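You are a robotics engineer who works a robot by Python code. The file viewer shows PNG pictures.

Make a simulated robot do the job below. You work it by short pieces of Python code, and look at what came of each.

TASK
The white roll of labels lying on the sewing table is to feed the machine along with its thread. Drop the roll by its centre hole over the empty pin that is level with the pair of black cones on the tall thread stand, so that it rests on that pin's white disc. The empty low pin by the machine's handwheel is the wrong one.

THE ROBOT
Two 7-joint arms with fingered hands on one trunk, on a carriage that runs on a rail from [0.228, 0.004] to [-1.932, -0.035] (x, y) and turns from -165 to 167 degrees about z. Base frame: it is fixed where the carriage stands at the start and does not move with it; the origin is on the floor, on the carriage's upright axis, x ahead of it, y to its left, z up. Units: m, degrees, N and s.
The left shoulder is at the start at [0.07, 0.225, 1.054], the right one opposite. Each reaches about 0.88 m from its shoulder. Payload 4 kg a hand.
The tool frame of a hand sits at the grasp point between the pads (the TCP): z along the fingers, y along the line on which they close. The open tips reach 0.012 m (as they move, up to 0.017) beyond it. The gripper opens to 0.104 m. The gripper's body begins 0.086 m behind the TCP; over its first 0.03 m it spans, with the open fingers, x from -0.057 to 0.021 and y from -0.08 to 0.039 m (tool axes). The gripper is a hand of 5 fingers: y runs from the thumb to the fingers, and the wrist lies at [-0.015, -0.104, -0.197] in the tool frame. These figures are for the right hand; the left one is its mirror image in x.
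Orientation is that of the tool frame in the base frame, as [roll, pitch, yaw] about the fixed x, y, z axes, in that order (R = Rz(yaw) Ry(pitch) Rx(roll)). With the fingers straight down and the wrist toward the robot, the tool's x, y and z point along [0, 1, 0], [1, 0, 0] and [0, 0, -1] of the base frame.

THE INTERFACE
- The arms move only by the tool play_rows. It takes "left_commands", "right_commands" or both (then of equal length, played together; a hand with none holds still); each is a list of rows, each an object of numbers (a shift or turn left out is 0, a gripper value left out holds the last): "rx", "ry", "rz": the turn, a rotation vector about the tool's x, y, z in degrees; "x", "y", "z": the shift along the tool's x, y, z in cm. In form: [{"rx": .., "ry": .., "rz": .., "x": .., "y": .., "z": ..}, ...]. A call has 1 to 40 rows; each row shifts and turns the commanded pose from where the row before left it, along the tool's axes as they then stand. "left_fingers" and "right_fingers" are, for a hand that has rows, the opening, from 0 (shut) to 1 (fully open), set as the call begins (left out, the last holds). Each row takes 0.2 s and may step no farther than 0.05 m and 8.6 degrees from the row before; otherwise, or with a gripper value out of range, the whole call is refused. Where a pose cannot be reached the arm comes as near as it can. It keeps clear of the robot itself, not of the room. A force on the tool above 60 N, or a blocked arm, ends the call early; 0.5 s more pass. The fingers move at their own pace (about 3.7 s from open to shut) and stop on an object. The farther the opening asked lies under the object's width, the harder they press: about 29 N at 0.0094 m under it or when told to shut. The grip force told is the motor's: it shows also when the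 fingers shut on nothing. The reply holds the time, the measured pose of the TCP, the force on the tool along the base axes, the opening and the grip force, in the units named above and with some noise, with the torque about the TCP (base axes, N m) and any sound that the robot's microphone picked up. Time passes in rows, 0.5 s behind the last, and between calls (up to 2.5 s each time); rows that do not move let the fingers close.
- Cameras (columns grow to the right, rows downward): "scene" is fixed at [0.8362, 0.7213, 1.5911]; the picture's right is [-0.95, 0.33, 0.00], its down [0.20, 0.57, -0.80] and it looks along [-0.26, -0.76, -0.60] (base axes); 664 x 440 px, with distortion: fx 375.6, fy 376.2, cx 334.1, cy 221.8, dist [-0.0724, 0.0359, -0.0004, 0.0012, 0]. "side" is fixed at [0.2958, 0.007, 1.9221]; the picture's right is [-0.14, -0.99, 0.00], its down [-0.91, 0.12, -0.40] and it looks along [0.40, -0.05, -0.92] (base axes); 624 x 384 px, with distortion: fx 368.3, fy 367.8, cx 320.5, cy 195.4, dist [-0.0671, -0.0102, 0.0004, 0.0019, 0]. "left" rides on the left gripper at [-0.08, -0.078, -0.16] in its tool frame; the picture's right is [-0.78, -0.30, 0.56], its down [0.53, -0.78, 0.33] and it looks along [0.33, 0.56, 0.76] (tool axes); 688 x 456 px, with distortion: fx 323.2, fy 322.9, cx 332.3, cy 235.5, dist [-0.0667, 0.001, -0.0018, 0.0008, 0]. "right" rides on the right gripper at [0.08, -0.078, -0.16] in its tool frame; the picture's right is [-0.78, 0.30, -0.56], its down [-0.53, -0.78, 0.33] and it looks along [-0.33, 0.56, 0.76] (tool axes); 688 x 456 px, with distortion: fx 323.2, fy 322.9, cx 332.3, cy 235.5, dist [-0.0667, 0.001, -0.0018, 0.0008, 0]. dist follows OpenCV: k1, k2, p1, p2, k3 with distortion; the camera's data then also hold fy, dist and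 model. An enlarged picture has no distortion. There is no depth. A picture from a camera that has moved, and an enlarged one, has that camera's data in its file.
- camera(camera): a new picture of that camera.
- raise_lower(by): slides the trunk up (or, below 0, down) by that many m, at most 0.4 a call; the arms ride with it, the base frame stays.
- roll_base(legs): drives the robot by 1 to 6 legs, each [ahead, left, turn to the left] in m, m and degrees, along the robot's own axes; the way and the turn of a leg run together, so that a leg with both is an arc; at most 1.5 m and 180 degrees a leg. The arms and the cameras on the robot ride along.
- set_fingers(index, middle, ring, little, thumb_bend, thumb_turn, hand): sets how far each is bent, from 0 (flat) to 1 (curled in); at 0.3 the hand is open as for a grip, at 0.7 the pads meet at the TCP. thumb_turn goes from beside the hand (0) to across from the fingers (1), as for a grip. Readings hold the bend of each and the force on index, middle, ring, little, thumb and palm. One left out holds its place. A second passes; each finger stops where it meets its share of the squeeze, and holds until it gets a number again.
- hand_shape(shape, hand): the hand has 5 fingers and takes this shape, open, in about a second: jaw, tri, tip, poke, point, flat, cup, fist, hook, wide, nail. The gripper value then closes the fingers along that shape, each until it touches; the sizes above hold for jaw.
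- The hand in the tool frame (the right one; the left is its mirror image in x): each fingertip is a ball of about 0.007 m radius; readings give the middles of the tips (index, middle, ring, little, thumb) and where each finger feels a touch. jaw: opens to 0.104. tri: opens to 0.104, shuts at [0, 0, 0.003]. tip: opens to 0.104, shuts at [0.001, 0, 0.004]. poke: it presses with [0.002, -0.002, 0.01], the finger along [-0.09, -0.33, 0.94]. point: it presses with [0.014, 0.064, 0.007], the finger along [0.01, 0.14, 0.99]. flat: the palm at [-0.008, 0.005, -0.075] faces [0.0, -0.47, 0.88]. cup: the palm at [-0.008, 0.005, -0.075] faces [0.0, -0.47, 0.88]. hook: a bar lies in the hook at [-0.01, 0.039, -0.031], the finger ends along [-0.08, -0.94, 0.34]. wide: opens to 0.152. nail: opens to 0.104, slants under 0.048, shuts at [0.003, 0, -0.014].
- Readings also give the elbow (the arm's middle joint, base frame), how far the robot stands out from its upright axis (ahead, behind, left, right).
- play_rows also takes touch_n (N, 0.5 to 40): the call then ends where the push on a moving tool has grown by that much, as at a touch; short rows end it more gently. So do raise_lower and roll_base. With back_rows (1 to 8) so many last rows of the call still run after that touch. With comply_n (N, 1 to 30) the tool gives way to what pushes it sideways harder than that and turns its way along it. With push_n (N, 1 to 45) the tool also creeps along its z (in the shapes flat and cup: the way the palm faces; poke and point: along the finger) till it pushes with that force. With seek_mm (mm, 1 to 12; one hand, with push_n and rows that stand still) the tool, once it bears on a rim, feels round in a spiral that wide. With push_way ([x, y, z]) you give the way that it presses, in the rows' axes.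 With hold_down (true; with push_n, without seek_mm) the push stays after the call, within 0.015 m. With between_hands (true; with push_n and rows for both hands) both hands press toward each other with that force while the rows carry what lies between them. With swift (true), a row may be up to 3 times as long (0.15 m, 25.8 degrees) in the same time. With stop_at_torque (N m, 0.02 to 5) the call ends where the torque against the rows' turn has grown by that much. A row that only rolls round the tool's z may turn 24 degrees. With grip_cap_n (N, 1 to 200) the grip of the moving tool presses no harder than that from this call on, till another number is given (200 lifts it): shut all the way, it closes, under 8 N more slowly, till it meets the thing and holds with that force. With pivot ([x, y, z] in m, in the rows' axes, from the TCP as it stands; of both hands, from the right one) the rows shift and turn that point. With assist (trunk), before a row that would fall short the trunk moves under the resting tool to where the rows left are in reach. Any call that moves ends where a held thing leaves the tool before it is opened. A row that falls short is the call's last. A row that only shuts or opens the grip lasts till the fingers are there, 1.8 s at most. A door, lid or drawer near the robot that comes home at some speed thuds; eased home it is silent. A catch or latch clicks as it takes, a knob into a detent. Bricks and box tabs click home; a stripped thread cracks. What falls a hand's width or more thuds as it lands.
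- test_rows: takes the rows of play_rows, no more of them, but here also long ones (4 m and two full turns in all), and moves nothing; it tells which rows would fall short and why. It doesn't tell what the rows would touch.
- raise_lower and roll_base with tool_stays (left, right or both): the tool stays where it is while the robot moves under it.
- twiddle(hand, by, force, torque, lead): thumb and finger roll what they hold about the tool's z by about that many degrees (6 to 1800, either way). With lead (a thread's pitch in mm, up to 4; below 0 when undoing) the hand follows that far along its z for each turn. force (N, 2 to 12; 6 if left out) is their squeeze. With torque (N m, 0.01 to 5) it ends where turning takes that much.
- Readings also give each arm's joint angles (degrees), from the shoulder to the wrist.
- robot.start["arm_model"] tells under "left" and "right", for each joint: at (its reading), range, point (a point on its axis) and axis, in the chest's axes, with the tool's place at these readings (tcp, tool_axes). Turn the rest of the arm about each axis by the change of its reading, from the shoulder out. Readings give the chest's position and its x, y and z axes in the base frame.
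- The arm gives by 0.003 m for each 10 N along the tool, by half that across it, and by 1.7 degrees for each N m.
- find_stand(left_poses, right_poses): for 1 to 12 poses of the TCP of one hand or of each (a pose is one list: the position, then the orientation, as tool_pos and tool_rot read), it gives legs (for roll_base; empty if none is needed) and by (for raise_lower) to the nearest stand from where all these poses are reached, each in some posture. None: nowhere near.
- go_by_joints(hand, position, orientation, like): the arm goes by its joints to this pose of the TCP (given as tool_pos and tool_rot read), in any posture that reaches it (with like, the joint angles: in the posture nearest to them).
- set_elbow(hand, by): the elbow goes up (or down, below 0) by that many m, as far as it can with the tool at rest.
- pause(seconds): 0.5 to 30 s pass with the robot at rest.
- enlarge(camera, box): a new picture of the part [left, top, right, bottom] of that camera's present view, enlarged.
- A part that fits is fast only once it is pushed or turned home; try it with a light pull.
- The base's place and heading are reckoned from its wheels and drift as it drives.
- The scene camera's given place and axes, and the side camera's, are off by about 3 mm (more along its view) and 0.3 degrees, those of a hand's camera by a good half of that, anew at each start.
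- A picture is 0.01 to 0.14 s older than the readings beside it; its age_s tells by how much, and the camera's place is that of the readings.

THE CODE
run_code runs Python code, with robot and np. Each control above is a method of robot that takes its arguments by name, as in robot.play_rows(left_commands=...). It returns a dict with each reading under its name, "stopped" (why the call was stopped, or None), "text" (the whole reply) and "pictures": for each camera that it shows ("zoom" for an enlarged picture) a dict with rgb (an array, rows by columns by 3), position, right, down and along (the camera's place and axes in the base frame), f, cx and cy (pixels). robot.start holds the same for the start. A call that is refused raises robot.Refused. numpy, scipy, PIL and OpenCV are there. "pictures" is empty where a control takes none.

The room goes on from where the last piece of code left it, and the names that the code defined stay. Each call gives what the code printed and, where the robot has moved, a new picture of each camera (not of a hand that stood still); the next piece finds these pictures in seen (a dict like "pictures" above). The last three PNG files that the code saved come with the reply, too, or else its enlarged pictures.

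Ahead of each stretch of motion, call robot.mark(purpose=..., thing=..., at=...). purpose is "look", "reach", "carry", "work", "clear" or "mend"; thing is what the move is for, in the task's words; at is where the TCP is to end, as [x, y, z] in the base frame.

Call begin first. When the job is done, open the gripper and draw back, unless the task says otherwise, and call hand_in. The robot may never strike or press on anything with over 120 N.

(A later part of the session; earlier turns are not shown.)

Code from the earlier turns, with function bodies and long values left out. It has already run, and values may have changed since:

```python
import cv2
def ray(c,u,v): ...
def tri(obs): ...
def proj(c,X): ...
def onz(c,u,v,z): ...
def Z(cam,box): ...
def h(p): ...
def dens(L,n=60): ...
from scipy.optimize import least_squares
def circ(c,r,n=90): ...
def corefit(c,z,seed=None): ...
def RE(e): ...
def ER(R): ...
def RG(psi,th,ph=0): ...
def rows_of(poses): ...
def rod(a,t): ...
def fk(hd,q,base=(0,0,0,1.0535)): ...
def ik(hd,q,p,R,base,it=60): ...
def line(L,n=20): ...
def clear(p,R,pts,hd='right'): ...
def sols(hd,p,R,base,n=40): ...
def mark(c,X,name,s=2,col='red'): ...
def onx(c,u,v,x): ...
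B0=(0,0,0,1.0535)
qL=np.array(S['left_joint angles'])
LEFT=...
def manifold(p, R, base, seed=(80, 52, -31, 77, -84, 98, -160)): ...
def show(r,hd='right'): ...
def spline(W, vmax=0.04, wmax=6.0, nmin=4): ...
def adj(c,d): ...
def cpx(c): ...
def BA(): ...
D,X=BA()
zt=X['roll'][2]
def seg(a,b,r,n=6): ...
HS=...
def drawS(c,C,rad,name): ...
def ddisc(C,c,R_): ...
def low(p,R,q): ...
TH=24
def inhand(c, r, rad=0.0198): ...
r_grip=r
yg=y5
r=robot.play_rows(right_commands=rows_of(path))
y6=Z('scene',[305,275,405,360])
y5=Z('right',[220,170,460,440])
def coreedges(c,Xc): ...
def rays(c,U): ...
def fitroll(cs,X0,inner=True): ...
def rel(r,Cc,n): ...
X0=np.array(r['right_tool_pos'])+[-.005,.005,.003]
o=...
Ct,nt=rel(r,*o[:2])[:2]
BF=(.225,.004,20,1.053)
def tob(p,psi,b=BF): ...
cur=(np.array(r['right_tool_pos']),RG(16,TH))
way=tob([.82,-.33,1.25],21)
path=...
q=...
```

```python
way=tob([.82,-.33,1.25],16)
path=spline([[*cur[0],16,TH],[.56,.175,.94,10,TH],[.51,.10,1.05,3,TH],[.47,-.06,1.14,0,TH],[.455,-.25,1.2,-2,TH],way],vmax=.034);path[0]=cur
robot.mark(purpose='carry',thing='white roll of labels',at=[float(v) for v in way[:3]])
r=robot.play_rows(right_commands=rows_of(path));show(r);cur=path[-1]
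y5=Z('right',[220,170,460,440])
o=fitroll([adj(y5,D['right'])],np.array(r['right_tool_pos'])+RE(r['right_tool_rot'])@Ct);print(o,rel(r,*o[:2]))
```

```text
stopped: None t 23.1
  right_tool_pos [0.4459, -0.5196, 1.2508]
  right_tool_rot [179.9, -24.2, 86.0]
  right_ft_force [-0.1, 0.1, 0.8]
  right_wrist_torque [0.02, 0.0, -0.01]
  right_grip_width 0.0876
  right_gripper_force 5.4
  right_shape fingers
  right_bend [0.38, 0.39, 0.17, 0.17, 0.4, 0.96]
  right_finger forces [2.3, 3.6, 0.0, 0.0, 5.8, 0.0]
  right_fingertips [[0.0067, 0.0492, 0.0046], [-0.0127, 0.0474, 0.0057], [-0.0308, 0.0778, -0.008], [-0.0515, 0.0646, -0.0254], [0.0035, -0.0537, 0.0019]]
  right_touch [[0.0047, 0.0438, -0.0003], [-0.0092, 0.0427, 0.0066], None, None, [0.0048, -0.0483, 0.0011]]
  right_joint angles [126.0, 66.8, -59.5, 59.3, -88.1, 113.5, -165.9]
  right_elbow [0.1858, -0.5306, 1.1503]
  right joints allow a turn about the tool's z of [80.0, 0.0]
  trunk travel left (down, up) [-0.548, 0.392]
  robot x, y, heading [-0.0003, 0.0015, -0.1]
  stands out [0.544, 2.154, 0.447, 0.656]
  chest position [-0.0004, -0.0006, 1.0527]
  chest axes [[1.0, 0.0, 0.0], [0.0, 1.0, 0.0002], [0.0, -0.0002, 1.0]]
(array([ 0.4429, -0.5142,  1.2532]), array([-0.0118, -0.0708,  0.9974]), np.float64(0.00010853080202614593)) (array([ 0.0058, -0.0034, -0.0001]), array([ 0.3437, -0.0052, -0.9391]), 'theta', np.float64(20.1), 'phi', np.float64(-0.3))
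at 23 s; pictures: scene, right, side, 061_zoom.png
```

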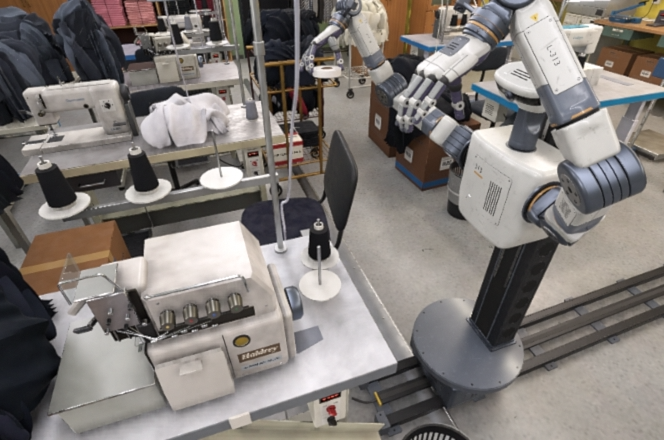

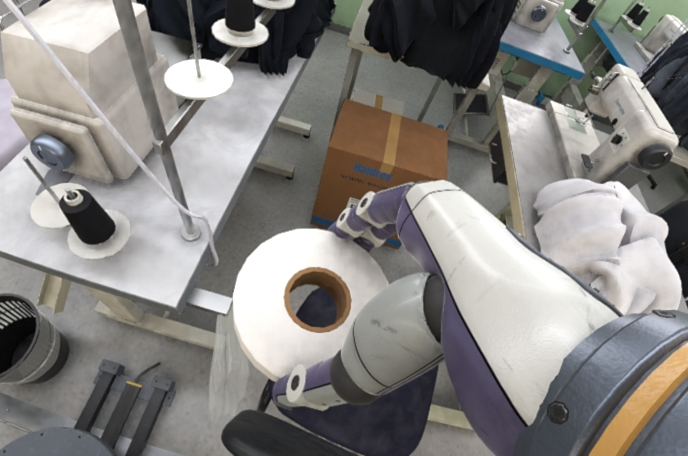

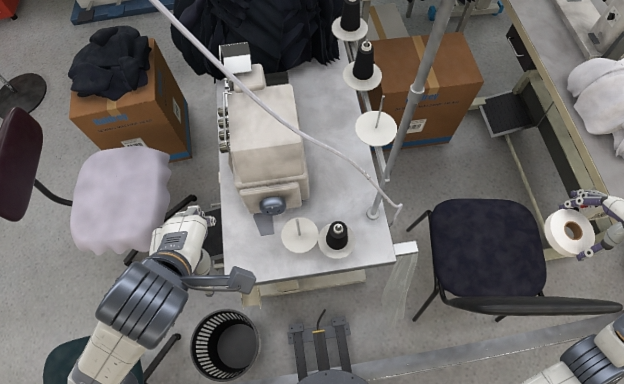

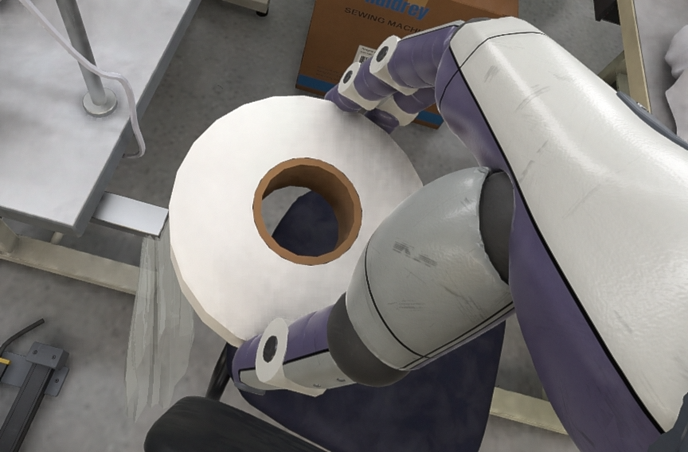

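```python
robot.mark(purpose='carry',thing='white roll of labels',at=[.82,-.33,1.25])
r=robot.roll_base(legs=[[.222,.004,20]]);show(r)
```

```text
stopped: None t 25.2
  right_tool_pos [0.8187, -0.3364, 1.2479]
  right_tool_rot [-180.0, -24.1, 105.6]
  right_ft_force [-0.6, 0.3, -1.5]
  right_wrist_torque [0.0, 0.01, -0.03]
  right_grip_width 0.0876
  right_gripper_force 5.8
  right_shape fingers
  right_bend [0.38, 0.39, 0.17, 0.17, 0.4, 0.96]
  right_finger forces [2.4, 3.7, 0.1, 0.1, 5.8, 0.0]
  right_fingertips [[0.0067, 0.0492, 0.0046], [-0.0127, 0.0474, 0.0057], [-0.0308, 0.0778, -0.008], [-0.0515, 0.0646, -0.0254], [0.0035, -0.0537, 0.0019]]
  right_touch [[0.0047, 0.0439, 0.0007], [-0.0094, 0.0436, 0.0071], None, None, [0.0053, -0.0482, 0.0016]]
  right_joint angles [125.9, 66.8, -59.5, 59.4, -88.1, 113.5, -165.8]
  right_elbow [0.5801, -0.4331, 1.1492]
  trunk travel left (down, up) [-0.548, 0.392]
  robot x, y, heading [0.2242, 0.0028, 20.0]
  stands out [0.546, 2.292, 0.877, 0.655]
  chest position [0.2268, 0.0049, 1.052]
  chest axes [[0.9419, 0.336, -0.0013], [-0.336, 0.9419, 0.0004], [0.0014, 0.0001, 1.0]]
at 25 s; pictures: scene, right, left, side
```

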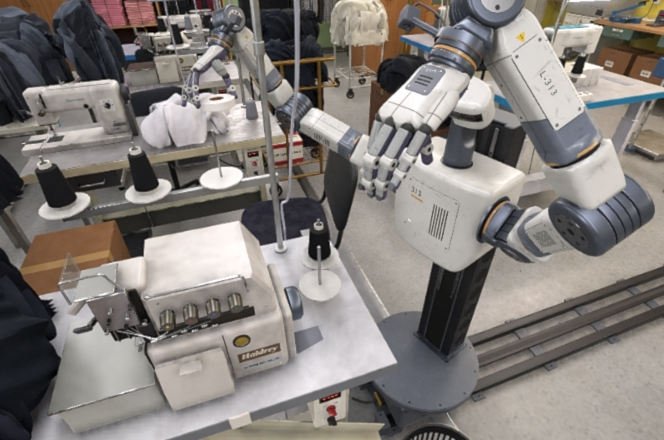

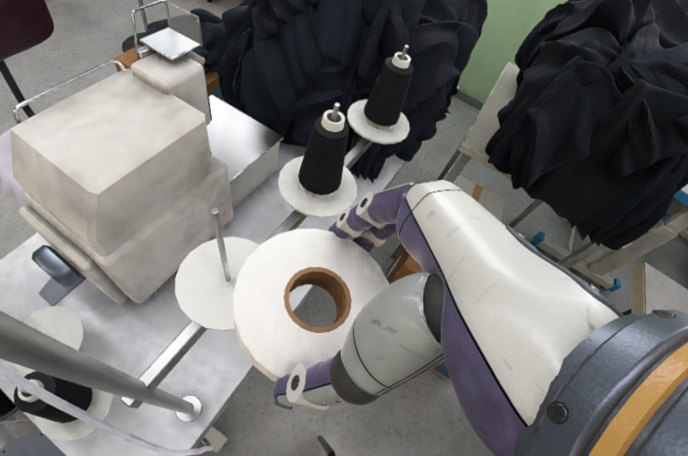

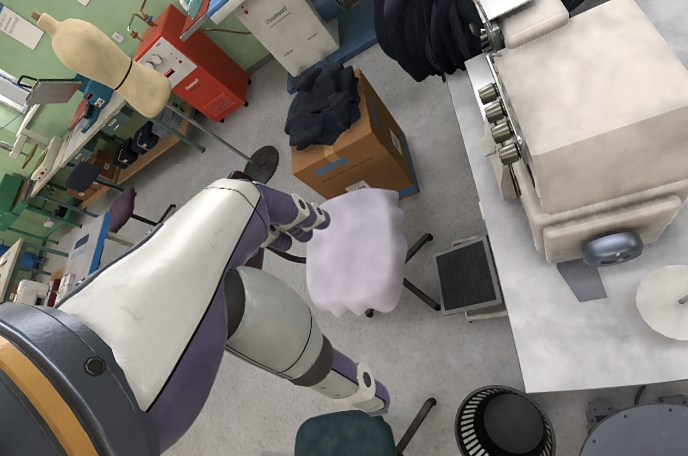

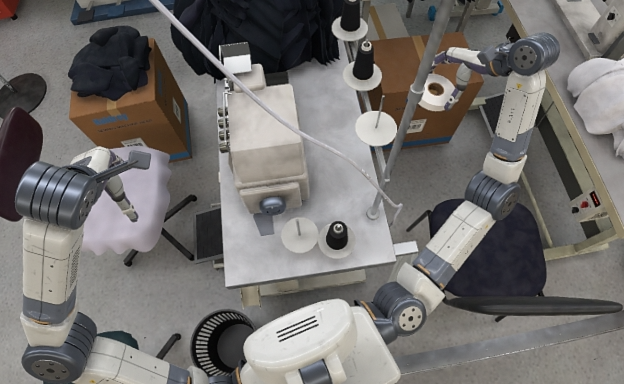

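```python
w1=Z('right',[165,190,385,350]);w2=Z('scene',[165,75,275,195]);w3=Z('side',[350,60,470,150])
w1,w2,w3=adj(w1,D['right']),adj(w2,D['scene']),adj(w3,D['side'])
pm,Rm=np.array(r['right_tool_pos']),RE(r['right_tool_rot'])
for cs_ in ([w1],[w3],[w1,w3]):
    o=fitroll(cs_,pm+Rm@Ct,inner=False);print(o,rel(r,*o[:2]))
for c,nm in((w1,'a'),(w2,'b'),(w3,'c')):
    mark(c,np.array([X['pt'],X['pb'],pm+Rm@Ct]),nm+'.png');print(proj(c,np.array([X['pt'],X['pb'],pm+Rm@Ct]))*2+.5)
```

```text
(array([ 0.816 , -0.332 ,  1.2531]), array([ 0.0174, -0.0644,  0.9978]), np.float64(4.766679814785513e-05)) (array([ 0.0067, -0.0014, -0.0027]), array([ 0.3465, -0.0005, -0.938 ]), 'theta', np.float64(20.3), 'phi', np.float64(-0.0))
(array([ 0.8178, -0.3322,  1.2501]), array([ 0.02  , -0.0711,  0.9973]), np.float64(0.00015389442457398525)) (array([ 0.0048,  0.0003, -0.0003]), array([ 0.3398,  0.0001, -0.9405]), 'theta', np.float64(19.9), 'phi', np.float64(0.0))
(array([ 0.8166, -0.3318,  1.2515]), array([ 0.0067, -0.0759,  0.9971]), np.float64(0.00013358638476905667)) (array([ 0.0061, -0.0008, -0.0013]), array([ 0.3388, -0.014 , -0.9408]), 'theta', np.float64(19.8), 'phi', np.float64(-0.8))
[[347.2561 110.9747]
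 [427.7166 498.9631]
 [939.4964 613.4079]]
[[612.2568 413.5353]
 [683.5389 747.7996]
 [640.8319 181.5795]]
[[396.306  319.4439]
 [334.8722 580.5384]
 [839.9902 254.7063]]
at 25 s; pictures: a.png, b.png, c.png
```

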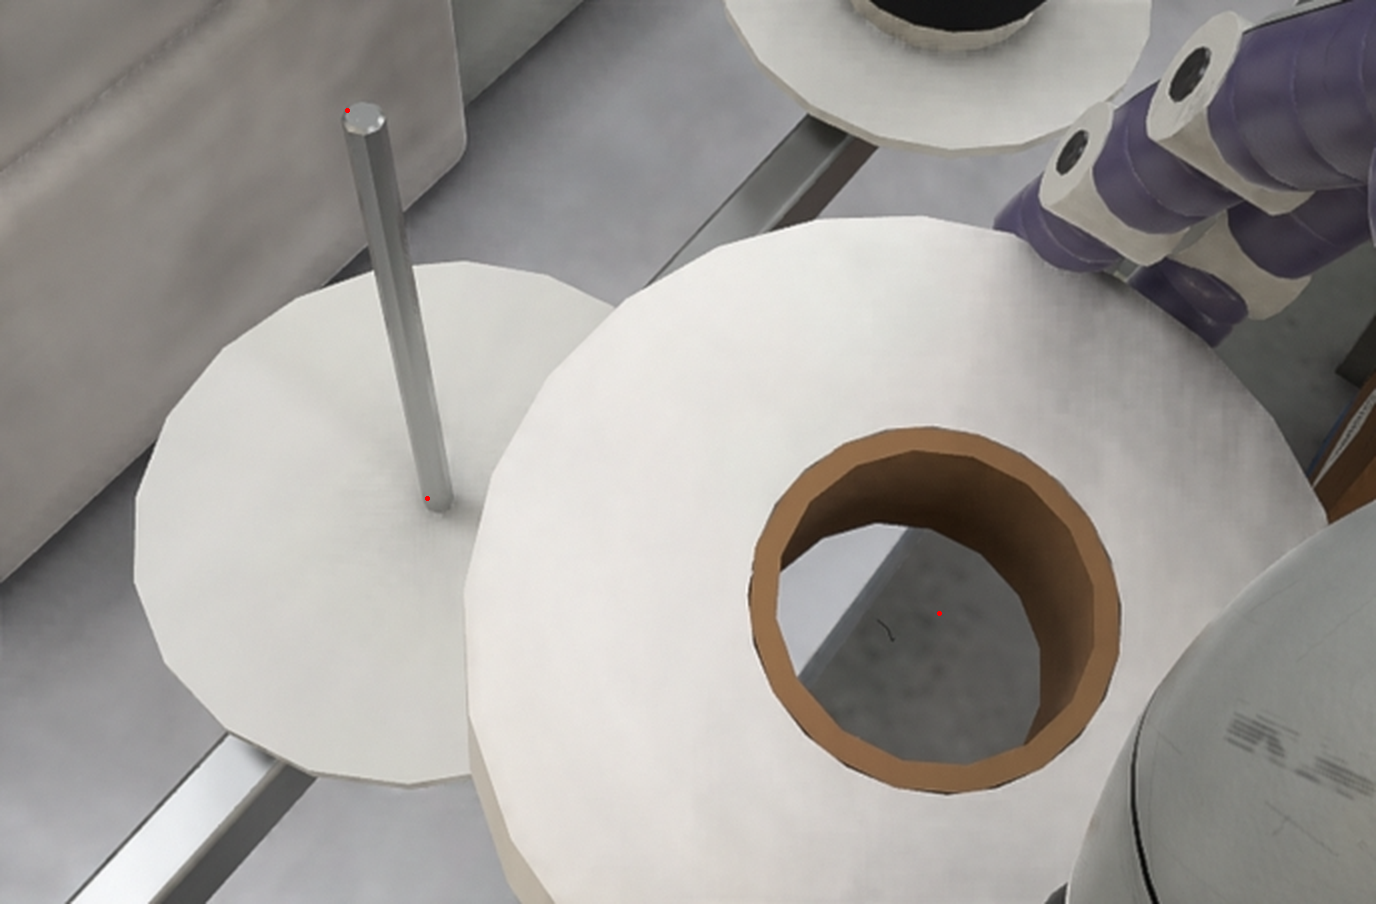

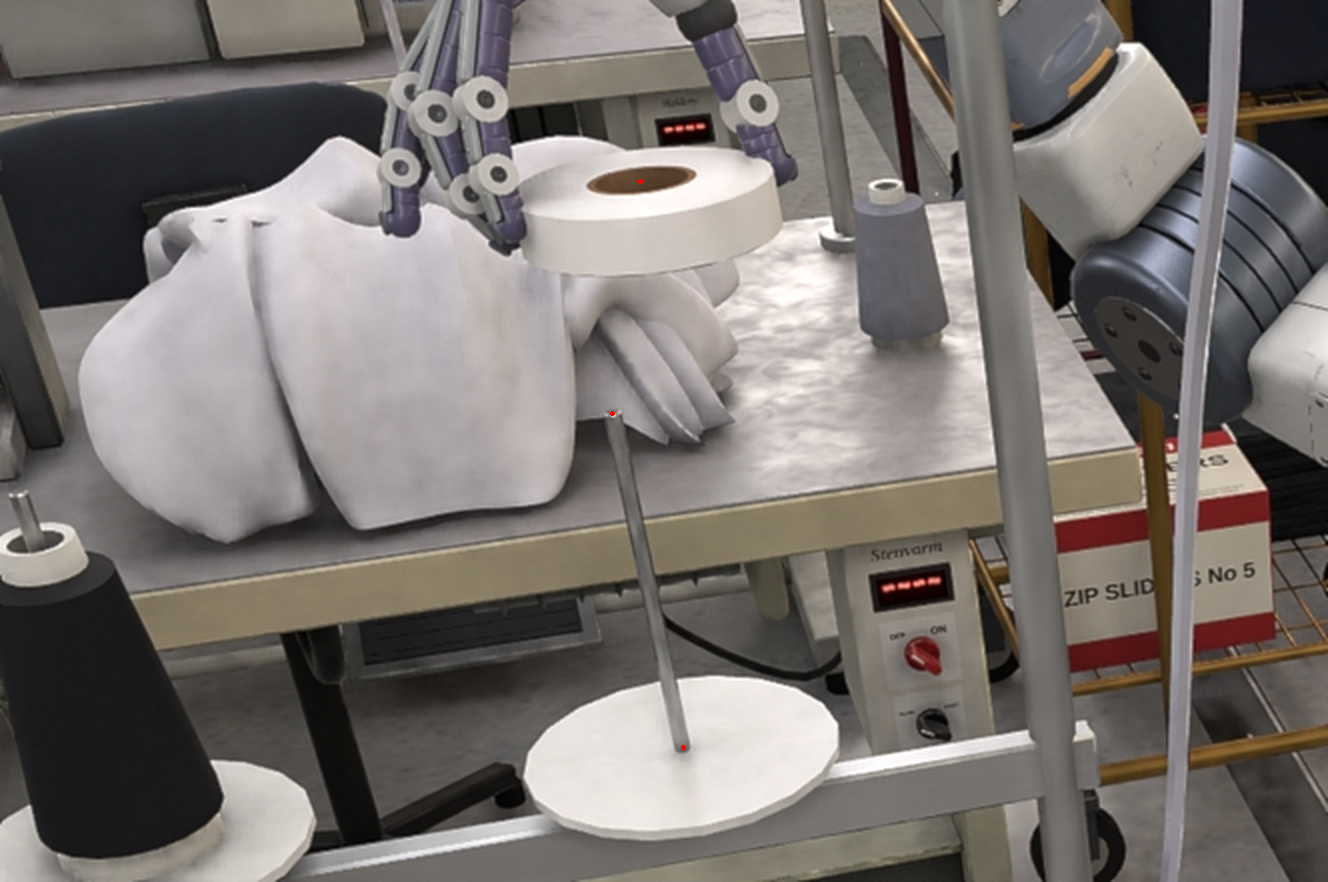

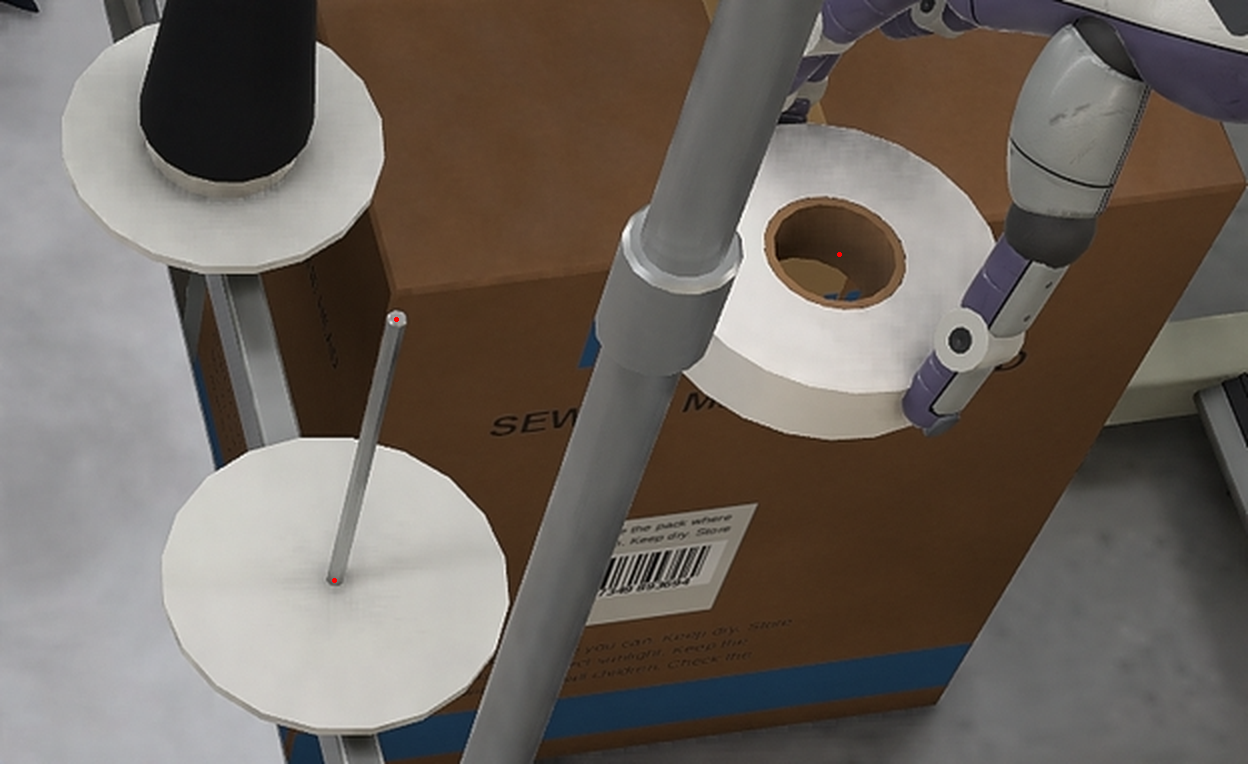

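```python
BN=(.2268,.0049,19.63,1.052)
T=np.array([.8483,-.2257,1.243]);PS,TP=28,23
cur=(pm,Rm)
path=spline([[*pm,15.6,24.1],[.841,-.28,1.247,23,23.5],[*T,PS,TP]],vmax=.02,wmax=3);path[0]=cur
q=np.array(r['right_joint angles'])
for p,R in path:
    q,e,pts=ik('right',q,p,R,BN);print(p.round(3),q.round(),round(e,4),clear(p,R,pts))
t=robot.test_rows(right_commands=rows_of(path+[(T-[0,0,d],RG(PS,TP)) for d in(.05,.1,.155)]));print(t['text'])
if 'every row' in t['text']:
    robot.mark(purpose='carry',thing='white roll of labels',at=T.tolist())
    r=robot.play_rows(right_commands=rows_of(path));show(r);cur=path[-1]
    w1=Z('right',[240,220,400,380]);w2=Z('scene',[165,30,305,195]);w3=Z('side',[345,20,475,150])
```

```text
[ 0.819 -0.336  1.248] [ 126.   67.  -59.   60.  -88.  114. -166.] 0.0 {'pole': ('cam', 0.094), 'cab': ('upper', 0.16)}
[ 0.821 -0.333  1.248] [ 126.   67.  -59.   59.  -88.  113. -166.] 0.0 {'pole': ('cam', 0.092), 'cab': ('upper', 0.159)}
[ 0.825 -0.324  1.248] [ 125.   66.  -60.   59.  -87.  113. -167.] 0.0001 {'pole': ('cam', 0.086), 'cab': ('upper', 0.156)}
[ 0.832 -0.309  1.248] [ 124.   64.  -60.   58.  -86.  112. -167.] 0.0 {'pole': ('cam', 0.078), 'cab': ('upper', 0.151)}
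[ 0.838 -0.292  1.247] [ 123.   62.  -60.   58.  -85.  111. -168.] 0.0 {'pole': ('cam', 0.067), 'cab': ('upper', 0.145)}
[ 0.842 -0.274  1.247] [ 122.   61.  -59.   58.  -84.  111. -168.] 0.0 {'pole': ('cam', 0.057), 'cab': ('upper', 0.14)}
[ 0.845 -0.256  1.246] [ 121.   60.  -59.   59.  -83.  110. -167.] 0.0 {'pole': ('cam', 0.047), 'cab': ('upper', 0.135)}
[ 0.847 -0.24   1.244] [ 120.   59.  -59.   59.  -82.  109. -167.] 0.0 {'pole': ('cam', 0.04), 'cab': ('upper', 0.131)}
[ 0.848 -0.23   1.243] [ 120.   58.  -59.   60.  -82.  108. -166.] 0.0001 {'pole': ('cam', 0.035), 'cab': ('upper', 0.129)}
[ 0.848 -0.226  1.243] [ 120.   58.  -59.   60.  -82.  108. -166.] 0.0 {'pole': ('cam', 0.034), 'cab': ('upper', 0.128)}
every row is in reach
right fingertips at the last pose, as now bent (base frame): [[0.887, -0.195, 1.089], [0.893, -0.211, 1.079], [0.93, -0.216, 1.085], [0.931, -0.245, 1.093], [0.798, -0.247, 1.089]]
stopped: None t 27.4
  right_tool_pos [0.8465, -0.227, 1.243]
  right_tool_rot [179.9, -23.1, 117.8]
  right_ft_force [0.3, -0.1, 0.0]
  right_wrist_torque [0.0, 0.0, 0.0]
  right_grip_width 0.0876
  right_gripper_force 6.5
  right_shape fingers
  right_bend [0.38, 0.39, 0.17, 0.17, 0.4, 0.96]
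  right_finger forces [2.3, 3.6, 0.1, 0.0, 5.8, 0.0]
  right_fingertips [[0.0067, 0.0492, 0.0046], [-0.0127, 0.0474, 0.0057], [-0.0308, 0.0778, -0.008], [-0.0515, 0.0646, -0.0254], [0.0035, -0.0537, 0.0019]]
  right_touch [[0.0052, 0.044, 0.0005], [-0.009, 0.0426, 0.007], None, None, [0.005, -0.0486, 0.001]]
  right_joint angles [119.0, 57.8, -58.5, 60.2, -82.1, 108.2, -166.0]
  right_elbow [0.6171, -0.3925, 1.1555]
  right joints allow a turn about the tool's z of [90.0, 0.0]
  trunk travel left (down, up) [-0.548, 0.392]
  robot x, y, heading [0.2245, 0.0028, 20.0]
  stands out [0.599, 2.292, 0.877, 0.584]
  chest position [0.2246, 0.0049, 1.0533]
  chest axes [[0.9418, 0.3362, -0.0001], [-0.3362, 0.9418, 0.0], [0.0001, 0.0, 1.0]]
at 27 s; pictures: scene, right, side, 070_zoom.png, 071_zoom.png, 072_zoom.png
```

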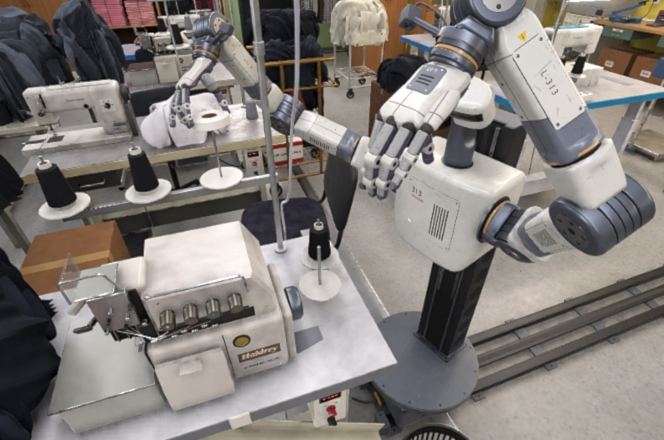

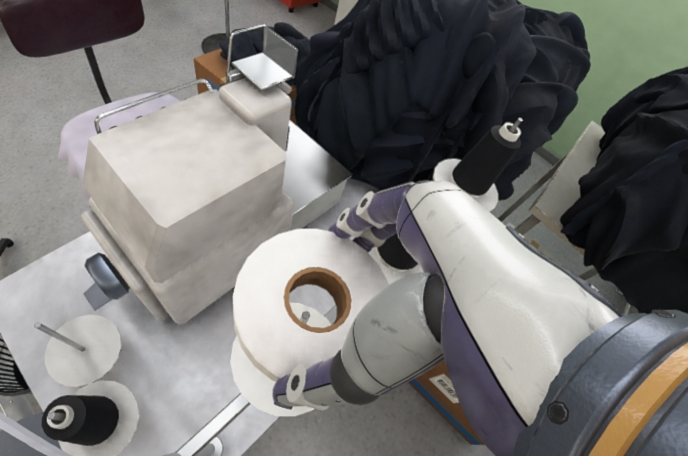

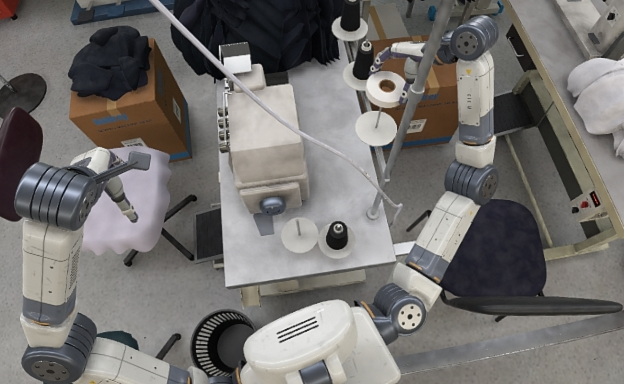

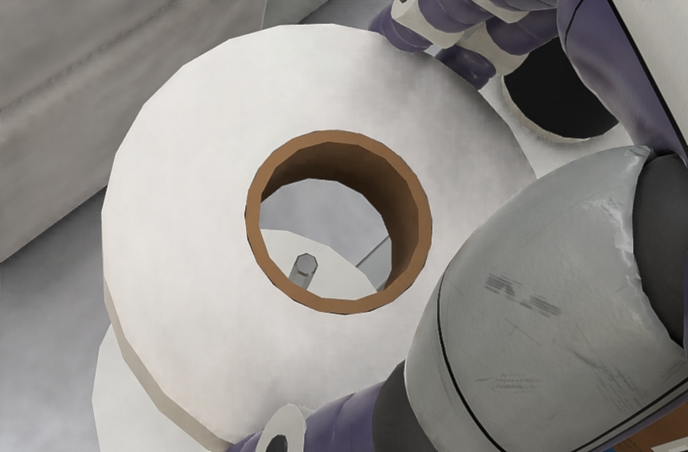

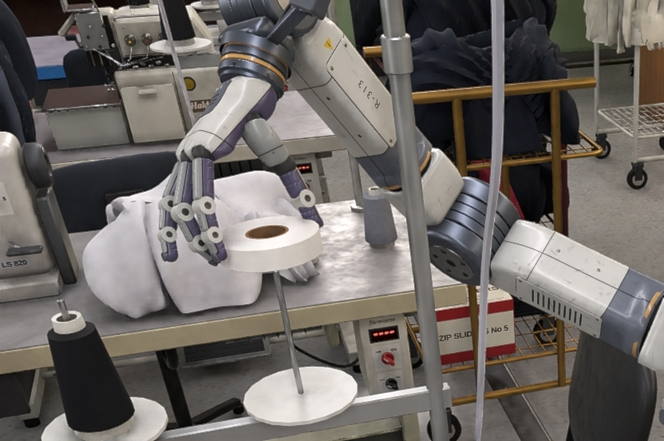

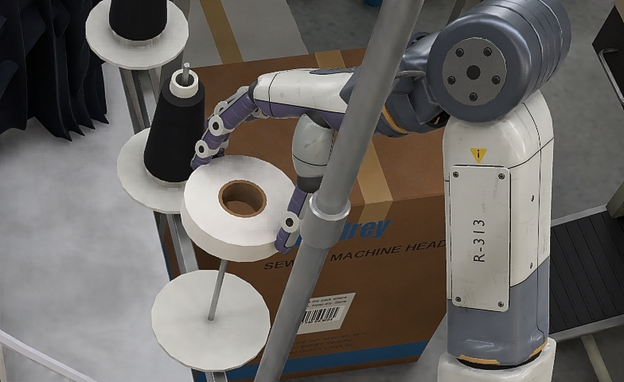

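```python
w1=adj(w1,D['right']);pm,Rm=np.array(r['right_tool_pos']),RE(r['right_tool_rot'])
o=fitroll([w1],pm+Rm@Ct);print(o,rel(r,*o[:2]))
pin=onz(w1,306,264,1.21);off=RE([0,0,PS]).T@(pin-(o[0]-.0105*o[1]));print(pin,'pin from hole centre (y,u)',off)
cur=(pm,RG(PS,TP))
T2=np.array([pm[0]+.001,pm[1],1.0925])
if np.linalg.norm(off[:2])<.006:
    path=spline([[*pm,PS,TP],[*T2,PS,TP]],vmax=.005);path[0]=cur
    robot.mark(purpose='carry',thing='white roll of labels',at=T2.tolist())
    r=robot.play_rows(right_commands=rows_of(path),touch_n=2.5);show(r)
    w1=Z('right',[200,130,460,440]);w2=Z('scene',[170,110,290,205]);w3=Z('side',[345,70,445,160])
```

```text
(array([ 0.8424, -0.2223,  1.2489]), array([ 0.021 , -0.0501,  0.9985]), np.float64(7.140211261947617e-05)) (array([ 0.0079, -0.0015, -0.003 ]), array([ 0.342 , -0.0031, -0.9397]), 'theta', np.float64(20.0), 'phi', np.float64(-0.2))
[ 0.8427 -0.2193  1.21  ] pin from hole centre (y,u) [ 0.0016  0.0019 -0.0284]
stopped: None t 34.4
  right_tool_pos [0.846, -0.2256, 1.0956]
  right_tool_rot [-179.9, -23.1, 117.7]
  right_ft_force [0.5, 0.1, -0.9]
  right_wrist_torque [-0.01, 0.01, 0.0]
  right_grip_width 0.0876
  right_gripper_force 6.1
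  right_shape fingers
  right_bend [0.38, 0.39, 0.17, 0.17, 0.4, 0.96]
  right_finger forces [2.4, 3.6, 0.1, 0.0, 5.8, 0.0]
  right_fingertips [[0.0067, 0.0492, 0.0046], [-0.0127, 0.0474, 0.0057], [-0.0308, 0.0778, -0.008], [-0.0515, 0.0646, -0.0254], [0.0035, -0.0537, 0.0019]]
  right_touch [[0.0048, 0.0433, -0.0003], [-0.009, 0.0436, 0.0069], None, None, [0.0048, -0.0483, 0.0008]]
  right_joint angles [96.4, 76.0, -58.2, 85.1, -74.1, 88.6, -165.2]
  right_elbow [0.57, -0.4607, 1.0742]
  right joints allow a turn about the tool's z of [120.0, 0.0]
  trunk travel left (down, up) [-0.548, 0.392]
  robot x, y, heading [0.2245, 0.0028, 20.0]
  stands out [0.6, 2.292, 0.877, 0.612]
  chest position [0.2246, 0.0049, 1.0533]
  chest axes [[0.9418, 0.3362, -0.0001], [-0.3362, 0.9418, 0.0001], [0.0001, 0.0, 1.0]]
at 34 s; pictures: scene, right, side, 075_zoom.png, 076_zoom.png, 077_zoom.png
```

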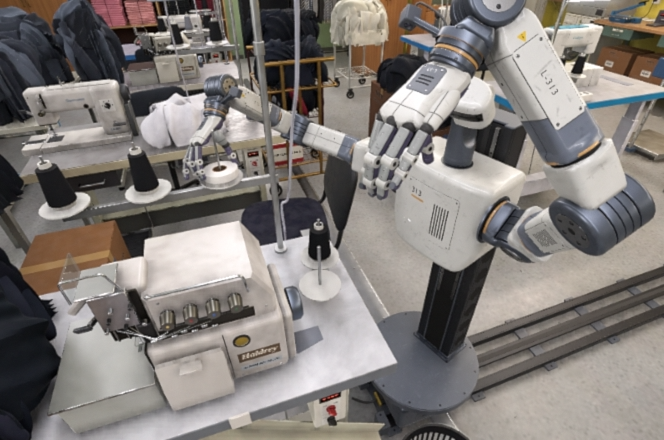

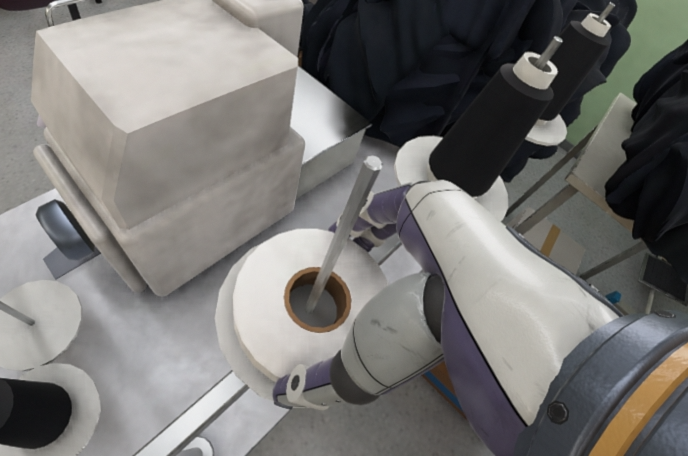

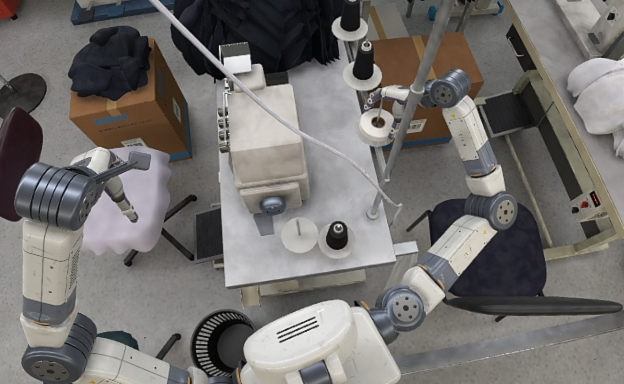

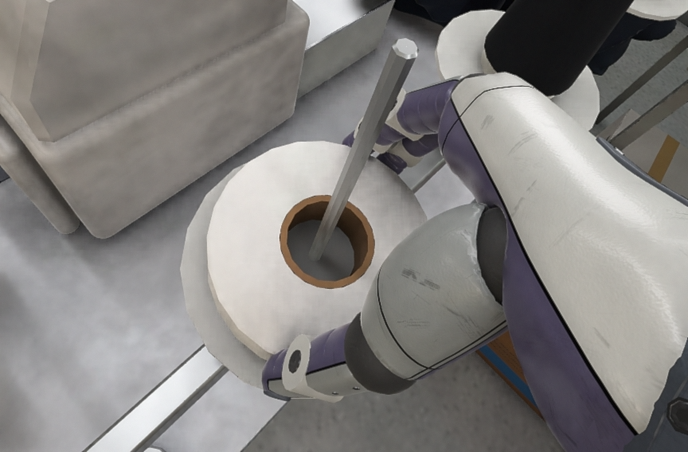

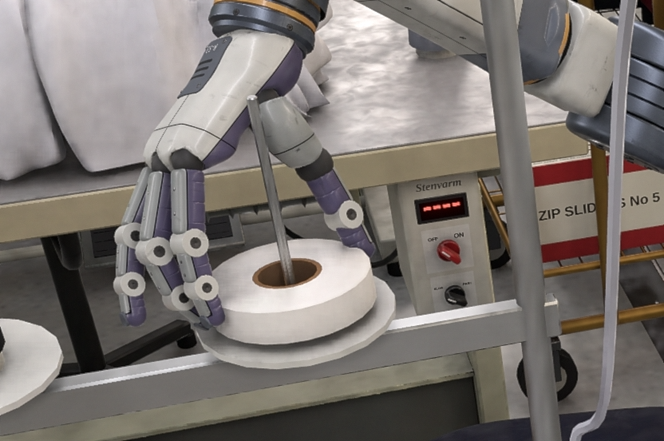

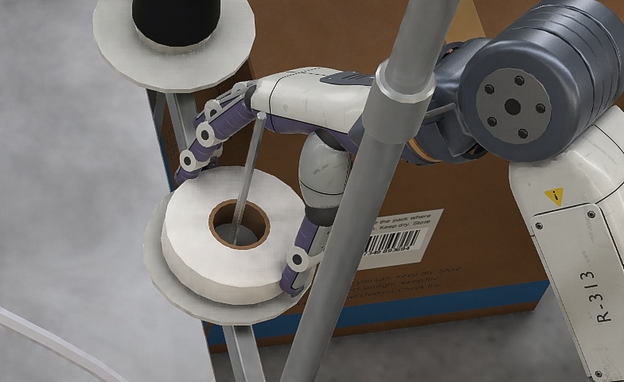

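```python
pm=np.array(r['right_tool_pos']);Rp=RG(PS,TP)
path=[(pm-[0,0,d],Rp) for d in (0,.0012,.0024,.0034,.0042)]
r=robot.play_rows(right_commands=rows_of(path),touch_n=2);show(r)
robot.mark(purpose='clear',thing='white roll of labels',at=[.85,-.36,1.17])
r=robot.set_fingers(hand='right',index=.25,middle=.25,thumb_bend=.22);show(r)
w1=Z('right',[200,130,460,440]);w2=Z('scene',[170,110,290,205])
```

```text
stopped: stopped in row 4 (right hand): the force on the tool changed by as much as was asked; the commanded pose now lies on the row's line, as far along as the tool got t 35.6
  right_tool_pos [0.8479, -0.226, 1.0944]
  right_tool_rot [179.9, -23.0, 117.8]
  right_ft_force [0.3, -0.3, 0.3]
  right_wrist_torque [-0.02, -0.01, 0.03]
  right_grip_width 0.0876
  right_gripper_force 6.6
  right_shape fingers
  right_bend [0.38, 0.39, 0.17, 0.17, 0.4, 0.96]
  right_finger forces [2.4, 4.5, 0.1, 0.0, 5.8, 0.0]
  right_fingertips [[0.0067, 0.0492, 0.0046], [-0.0125, 0.047, 0.005], [-0.0308, 0.0778, -0.008], [-0.0515, 0.0646, -0.0254], [0.0035, -0.0537, 0.0019]]
  right_touch [[0.0051, 0.0438, -0.0013], [-0.0098, 0.0434, 0.0071], None, None, [0.0047, -0.0476, 0.0013]]
  right_joint angles [96.1, 76.2, -58.2, 85.4, -74.1, 88.2, -165.3]
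  right_elbow [0.5636, -0.4594, 1.0725]
  right joints allow a turn about the tool's z of [120.0, 0.0]
  trunk travel left (down, up) [-0.548, 0.392]
  robot x, y, heading [0.2245, 0.0028, 20.0]
  stands out [0.6, 2.292, 0.877, 0.612]
  chest position [0.2245, 0.0049, 1.0533]
  chest axes [[0.9418, 0.3362, 0.0], [-0.3362, 0.9418, 0.0], [0.0, 0.0, 1.0]]
  stopped in row 4 (right hand) the force on the tool changed by as much as was asked; the commanded pose now lies on the row's line, as far along as the tool got
stopped: None t 36.9
  right_tool_pos [0.8488, -0.2265, 1.0944]
  right_tool_rot [179.9, -23.1, 117.8]
  right_ft_force [1.6, -0.2, 0.1]
  right_mean force [0.07, -0.01, 0.14]
  right_wrist_torque [-0.03, -0.04, 0.0]
  right_grip_width 0.1158
  right_gripper_force 0.1
  right_shape fingers
  right_bend [0.26, 0.25, 0.17, 0.17, 0.22, 0.97]
  right_finger forces [0.0, 0.1, 0.1, 0.0, 0.1, 0.1]
  right_fingertips [[0.0064, 0.0641, 0.0007], [-0.011, 0.068, 0.0032], [-0.0308, 0.0778, -0.008], [-0.0515, 0.0646, -0.0254], [-0.0013, -0.0666, -0.0011]]
  right_joint angles [96.1, 76.1, -58.2, 85.1, -74.1, 88.3, -165.4]
  right_elbow [0.5685, -0.4587, 1.0751]
  trunk travel left (down, up) [-0.548, 0.392]
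  robot x, y, heading [0.2245, 0.0028, 20.0]
  stands out [0.601, 2.292, 0.877, 0.612]
  chest position [0.2245, 0.0049, 1.0533]
  chest axes [[0.9418, 0.3362, 0.0], [-0.3362, 0.9418, 0.0], [0.0, 0.0, 1.0]]
at 37 s; pictures: scene, right, side, 081_zoom.png, 082_zoom.png
```

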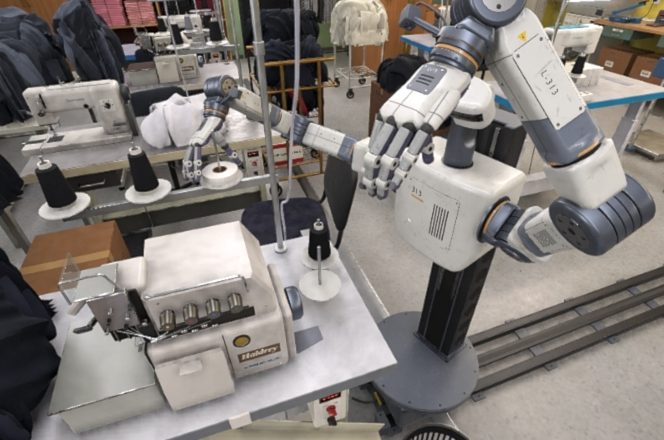

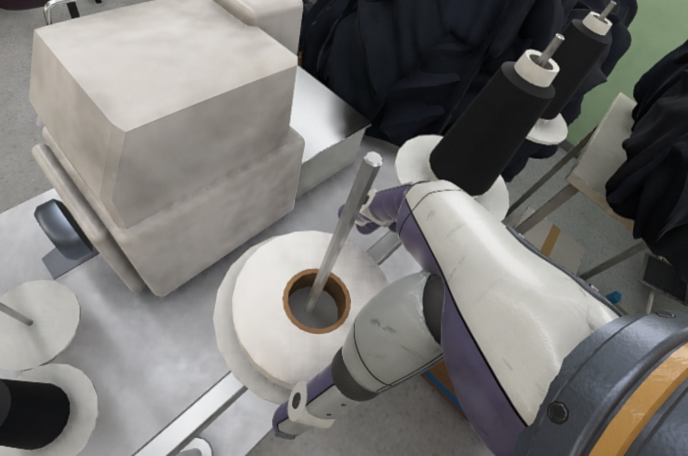

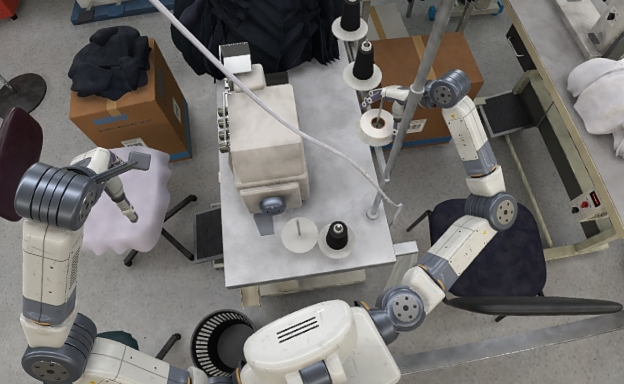

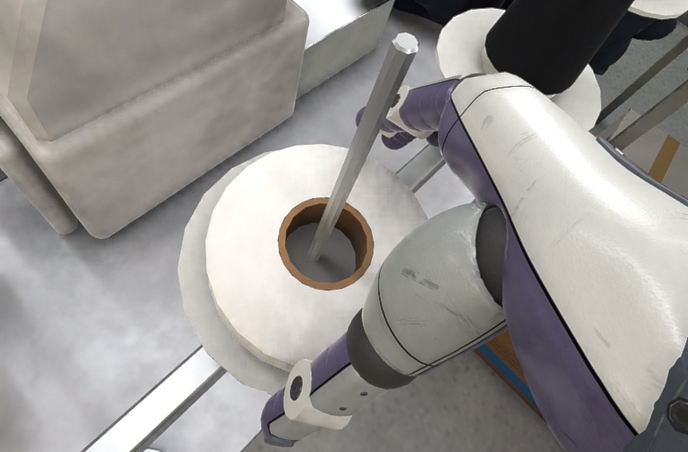

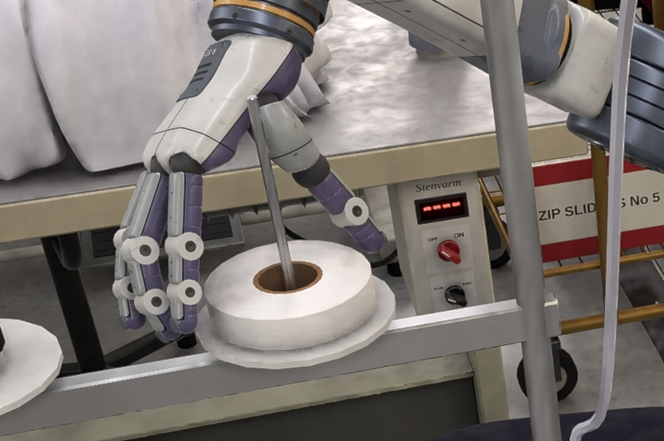

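```python
pm=np.array(r['right_tool_pos']);BN=(.2245,.0049,19.64,1.0533)
path=spline([[*pm,PS,TP],[.858,-.246,1.125,27,TP],[.86,-.30,1.155,19,TP],[.845,-.385,1.175,8,TP]],vmax=.022,wmax=4);path[0]=(pm,Rp)
q=np.array(r['right_joint angles']);PIN=line([[.8425,-.2195,1.076],[.8425,-.2195,1.21]],40);CN=line([[1.027,-.215,1.08],[1.027,-.215,1.2]],20);ok=True
for p,R in path:
    q,e,pts=ik('right',q,p,R,BN);C=p+HS[:,:3]@R.T
    d=[(np.linalg.norm(C[:,None]-O[None],axis=2).min(1)-HS[:,3]-ro).min() for O,ro in((PIN,.004),(CN,.036))]+[min((ddisc(C,np.array([.8425,-.221,z]),.048)-HS[:,3]).min() for z in(1.08,1.09,1.098))]
    ok&=min(d)>0;print(p.round(3),q.round(),round(e,4),clear(p,R,pts),np.round(d,3))
t=robot.test_rows(right_commands=rows_of(path));print(t['text'])
if ok and 'every row' in t['text']:
    robot.mark(purpose='clear',thing='white roll of labels',at=[.845,-.385,1.175])
    r=robot.play_rows(right_commands=rows_of(path));show(r)
    w2=Z('scene',[25,100,300,260]);w3=Z('side',[340,85,420,160]);w1=Z('right',[60,60,320,330])
    o=fitroll([adj(w3,D['side'])],np.array([.8425,-.221,1.098]),inner=False);print(o)
```

```text
[ 0.849 -0.226  1.094] [  96.   76.  -58.   85.  -74.   89. -166.] 0.0 {'pole': ('cam', 0.034), 'cab': ('thumb', 0.123)} [0.022 0.05  0.002]
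[ 0.85  -0.228  1.099] [  97.   76.  -58.   84.  -74.   89. -166.] 0.0001 {'pole': ('cam', 0.037), 'cab': ('thumb', 0.126)} [0.025 0.048 0.003]
[ 0.854 -0.233  1.108] [  98.   74.  -58.   82.  -75.   91. -167.] 0.0 {'pole': ('cam', 0.042), 'cab': ('thumb', 0.134)} [0.031 0.045 0.007]
[ 0.858 -0.243  1.122] [ 100.   73.  -57.   78.  -76.   94. -168.] 0.0 {'pole': ('cam', 0.05), 'cab': ('thumb', 0.144)} [0.041 0.043 0.02 ]
[ 0.859 -0.257  1.134] [ 102.   72.  -57.   76.  -77.   96. -168.] 0.0 {'pole': ('cam', 0.058), 'cab': ('upper', 0.155)} [0.053 0.047 0.035]
[ 0.86  -0.276  1.145] [ 104.   73.  -57.   74.  -79.   98. -167.] 0.0 {'pole': ('cam', 0.067), 'cab': ('upper', 0.157)} [0.063 0.057 0.048]
[ 0.86  -0.295  1.153] [ 106.   73.  -56.   72.  -81.   99. -167.] 0.0 {'pole': ('cam', 0.078), 'cab': ('upper', 0.159)} [0.075 0.073 0.061]
[ 0.859 -0.314  1.16 ] [ 108.   73.  -56.   70.  -83.  101. -167.] 0.0 {'pole': ('cam', 0.089), 'cab': ('upper', 0.162)} [0.089 0.085 0.074]
[ 0.857 -0.333  1.165] [ 109.   74.  -56.   68.  -85.  102. -167.] 0.0 {'pole': ('cam', 0.1), 'cab': ('upper', 0.165)} [0.104 0.1   0.088]
[ 0.853 -0.353  1.17 ] [ 111.   75.  -56.   67.  -87.  103. -167.] 0.0 {'pole': ('cam', 0.113), 'cab': ('upper', 0.168)} [0.121 0.117 0.104]
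[ 0.849 -0.37   1.173] [ 112.   76.  -56.   66.  -89.  104. -167.] 0.0 {'pole': ('cam', 0.123), 'cab': ('upper', 0.171)} [0.136 0.134 0.117]
[ 0.846 -0.38   1.175] [ 113.   76.  -55.   66.  -90.  105. -167.] 0.0 {'pole': ('cam', 0.131), 'cab': ('upper', 0.173)} [0.145 0.145 0.126]
[ 0.845 -0.385  1.175] [ 113.   76.  -55.   65.  -90.  105. -167.] 0.0 {'pole': ('cam', 0.134), 'cab': ('upper', 0.174)} [0.15  0.15  0.129]
every row is in reach
right fingertips at the last pose, as now bent (base frame): [[0.906, -0.369, 1.176], [0.912, -0.384, 1.167], [0.925, -0.404, 1.169], [0.916, -0.432, 1.177], [0.778, -0.395, 1.174]]
stopped: None t 39.8
  right_tool_pos [0.8433, -0.3846, 1.1716]
  right_tool_rot [-179.9, -23.4, 97.8]
  right_ft_force [-0.2, -0.2, 0.4]
  right_wrist_torque [0.02, 0.01, -0.03]
  right_grip_width 0.116
  right_gripper_force 0.1
  right_shape fingers
  right_bend [0.26, 0.25, 0.17, 0.17, 0.2, 0.97]
  right_finger forces [0.0, 0.0, 0.1, 0.0, 0.0, 0.0]
  right_fingertips [[0.0064, 0.0641, 0.0007], [-0.011, 0.068, 0.0032], [-0.0308, 0.0778, -0.008], [-0.0515, 0.0646, -0.0254], [-0.0013, -0.0666, -0.0011]]
  right_joint angles [110.8, 76.9, -53.3, 66.4, -90.2, 105.2, -166.8]
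  right_elbow [0.553, -0.4642, 1.0973]
  right joints allow a turn about the tool's z of [90.0, 0.0]
  trunk travel left (down, up) [-0.548, 0.392]
  robot x, y, heading [0.2245, 0.0028, 20.0]
  stands out [0.544, 2.292, 0.877, 0.693]
  chest position [0.2245, 0.005, 1.0533]
  chest axes [[0.9418, 0.3362, -0.0001], [-0.3362, 0.9418, 0.0], [0.0, 0.0001, 1.0]]
(array([ 0.8496, -0.2249,  1.0881]), array([0.0304, 0.0003, 0.9995]), np.float64(0.0006357840571179739))
at 40 s; pictures: scene, right, side, 086_zoom.png, 087_zoom.png, 088_zoom.png
```

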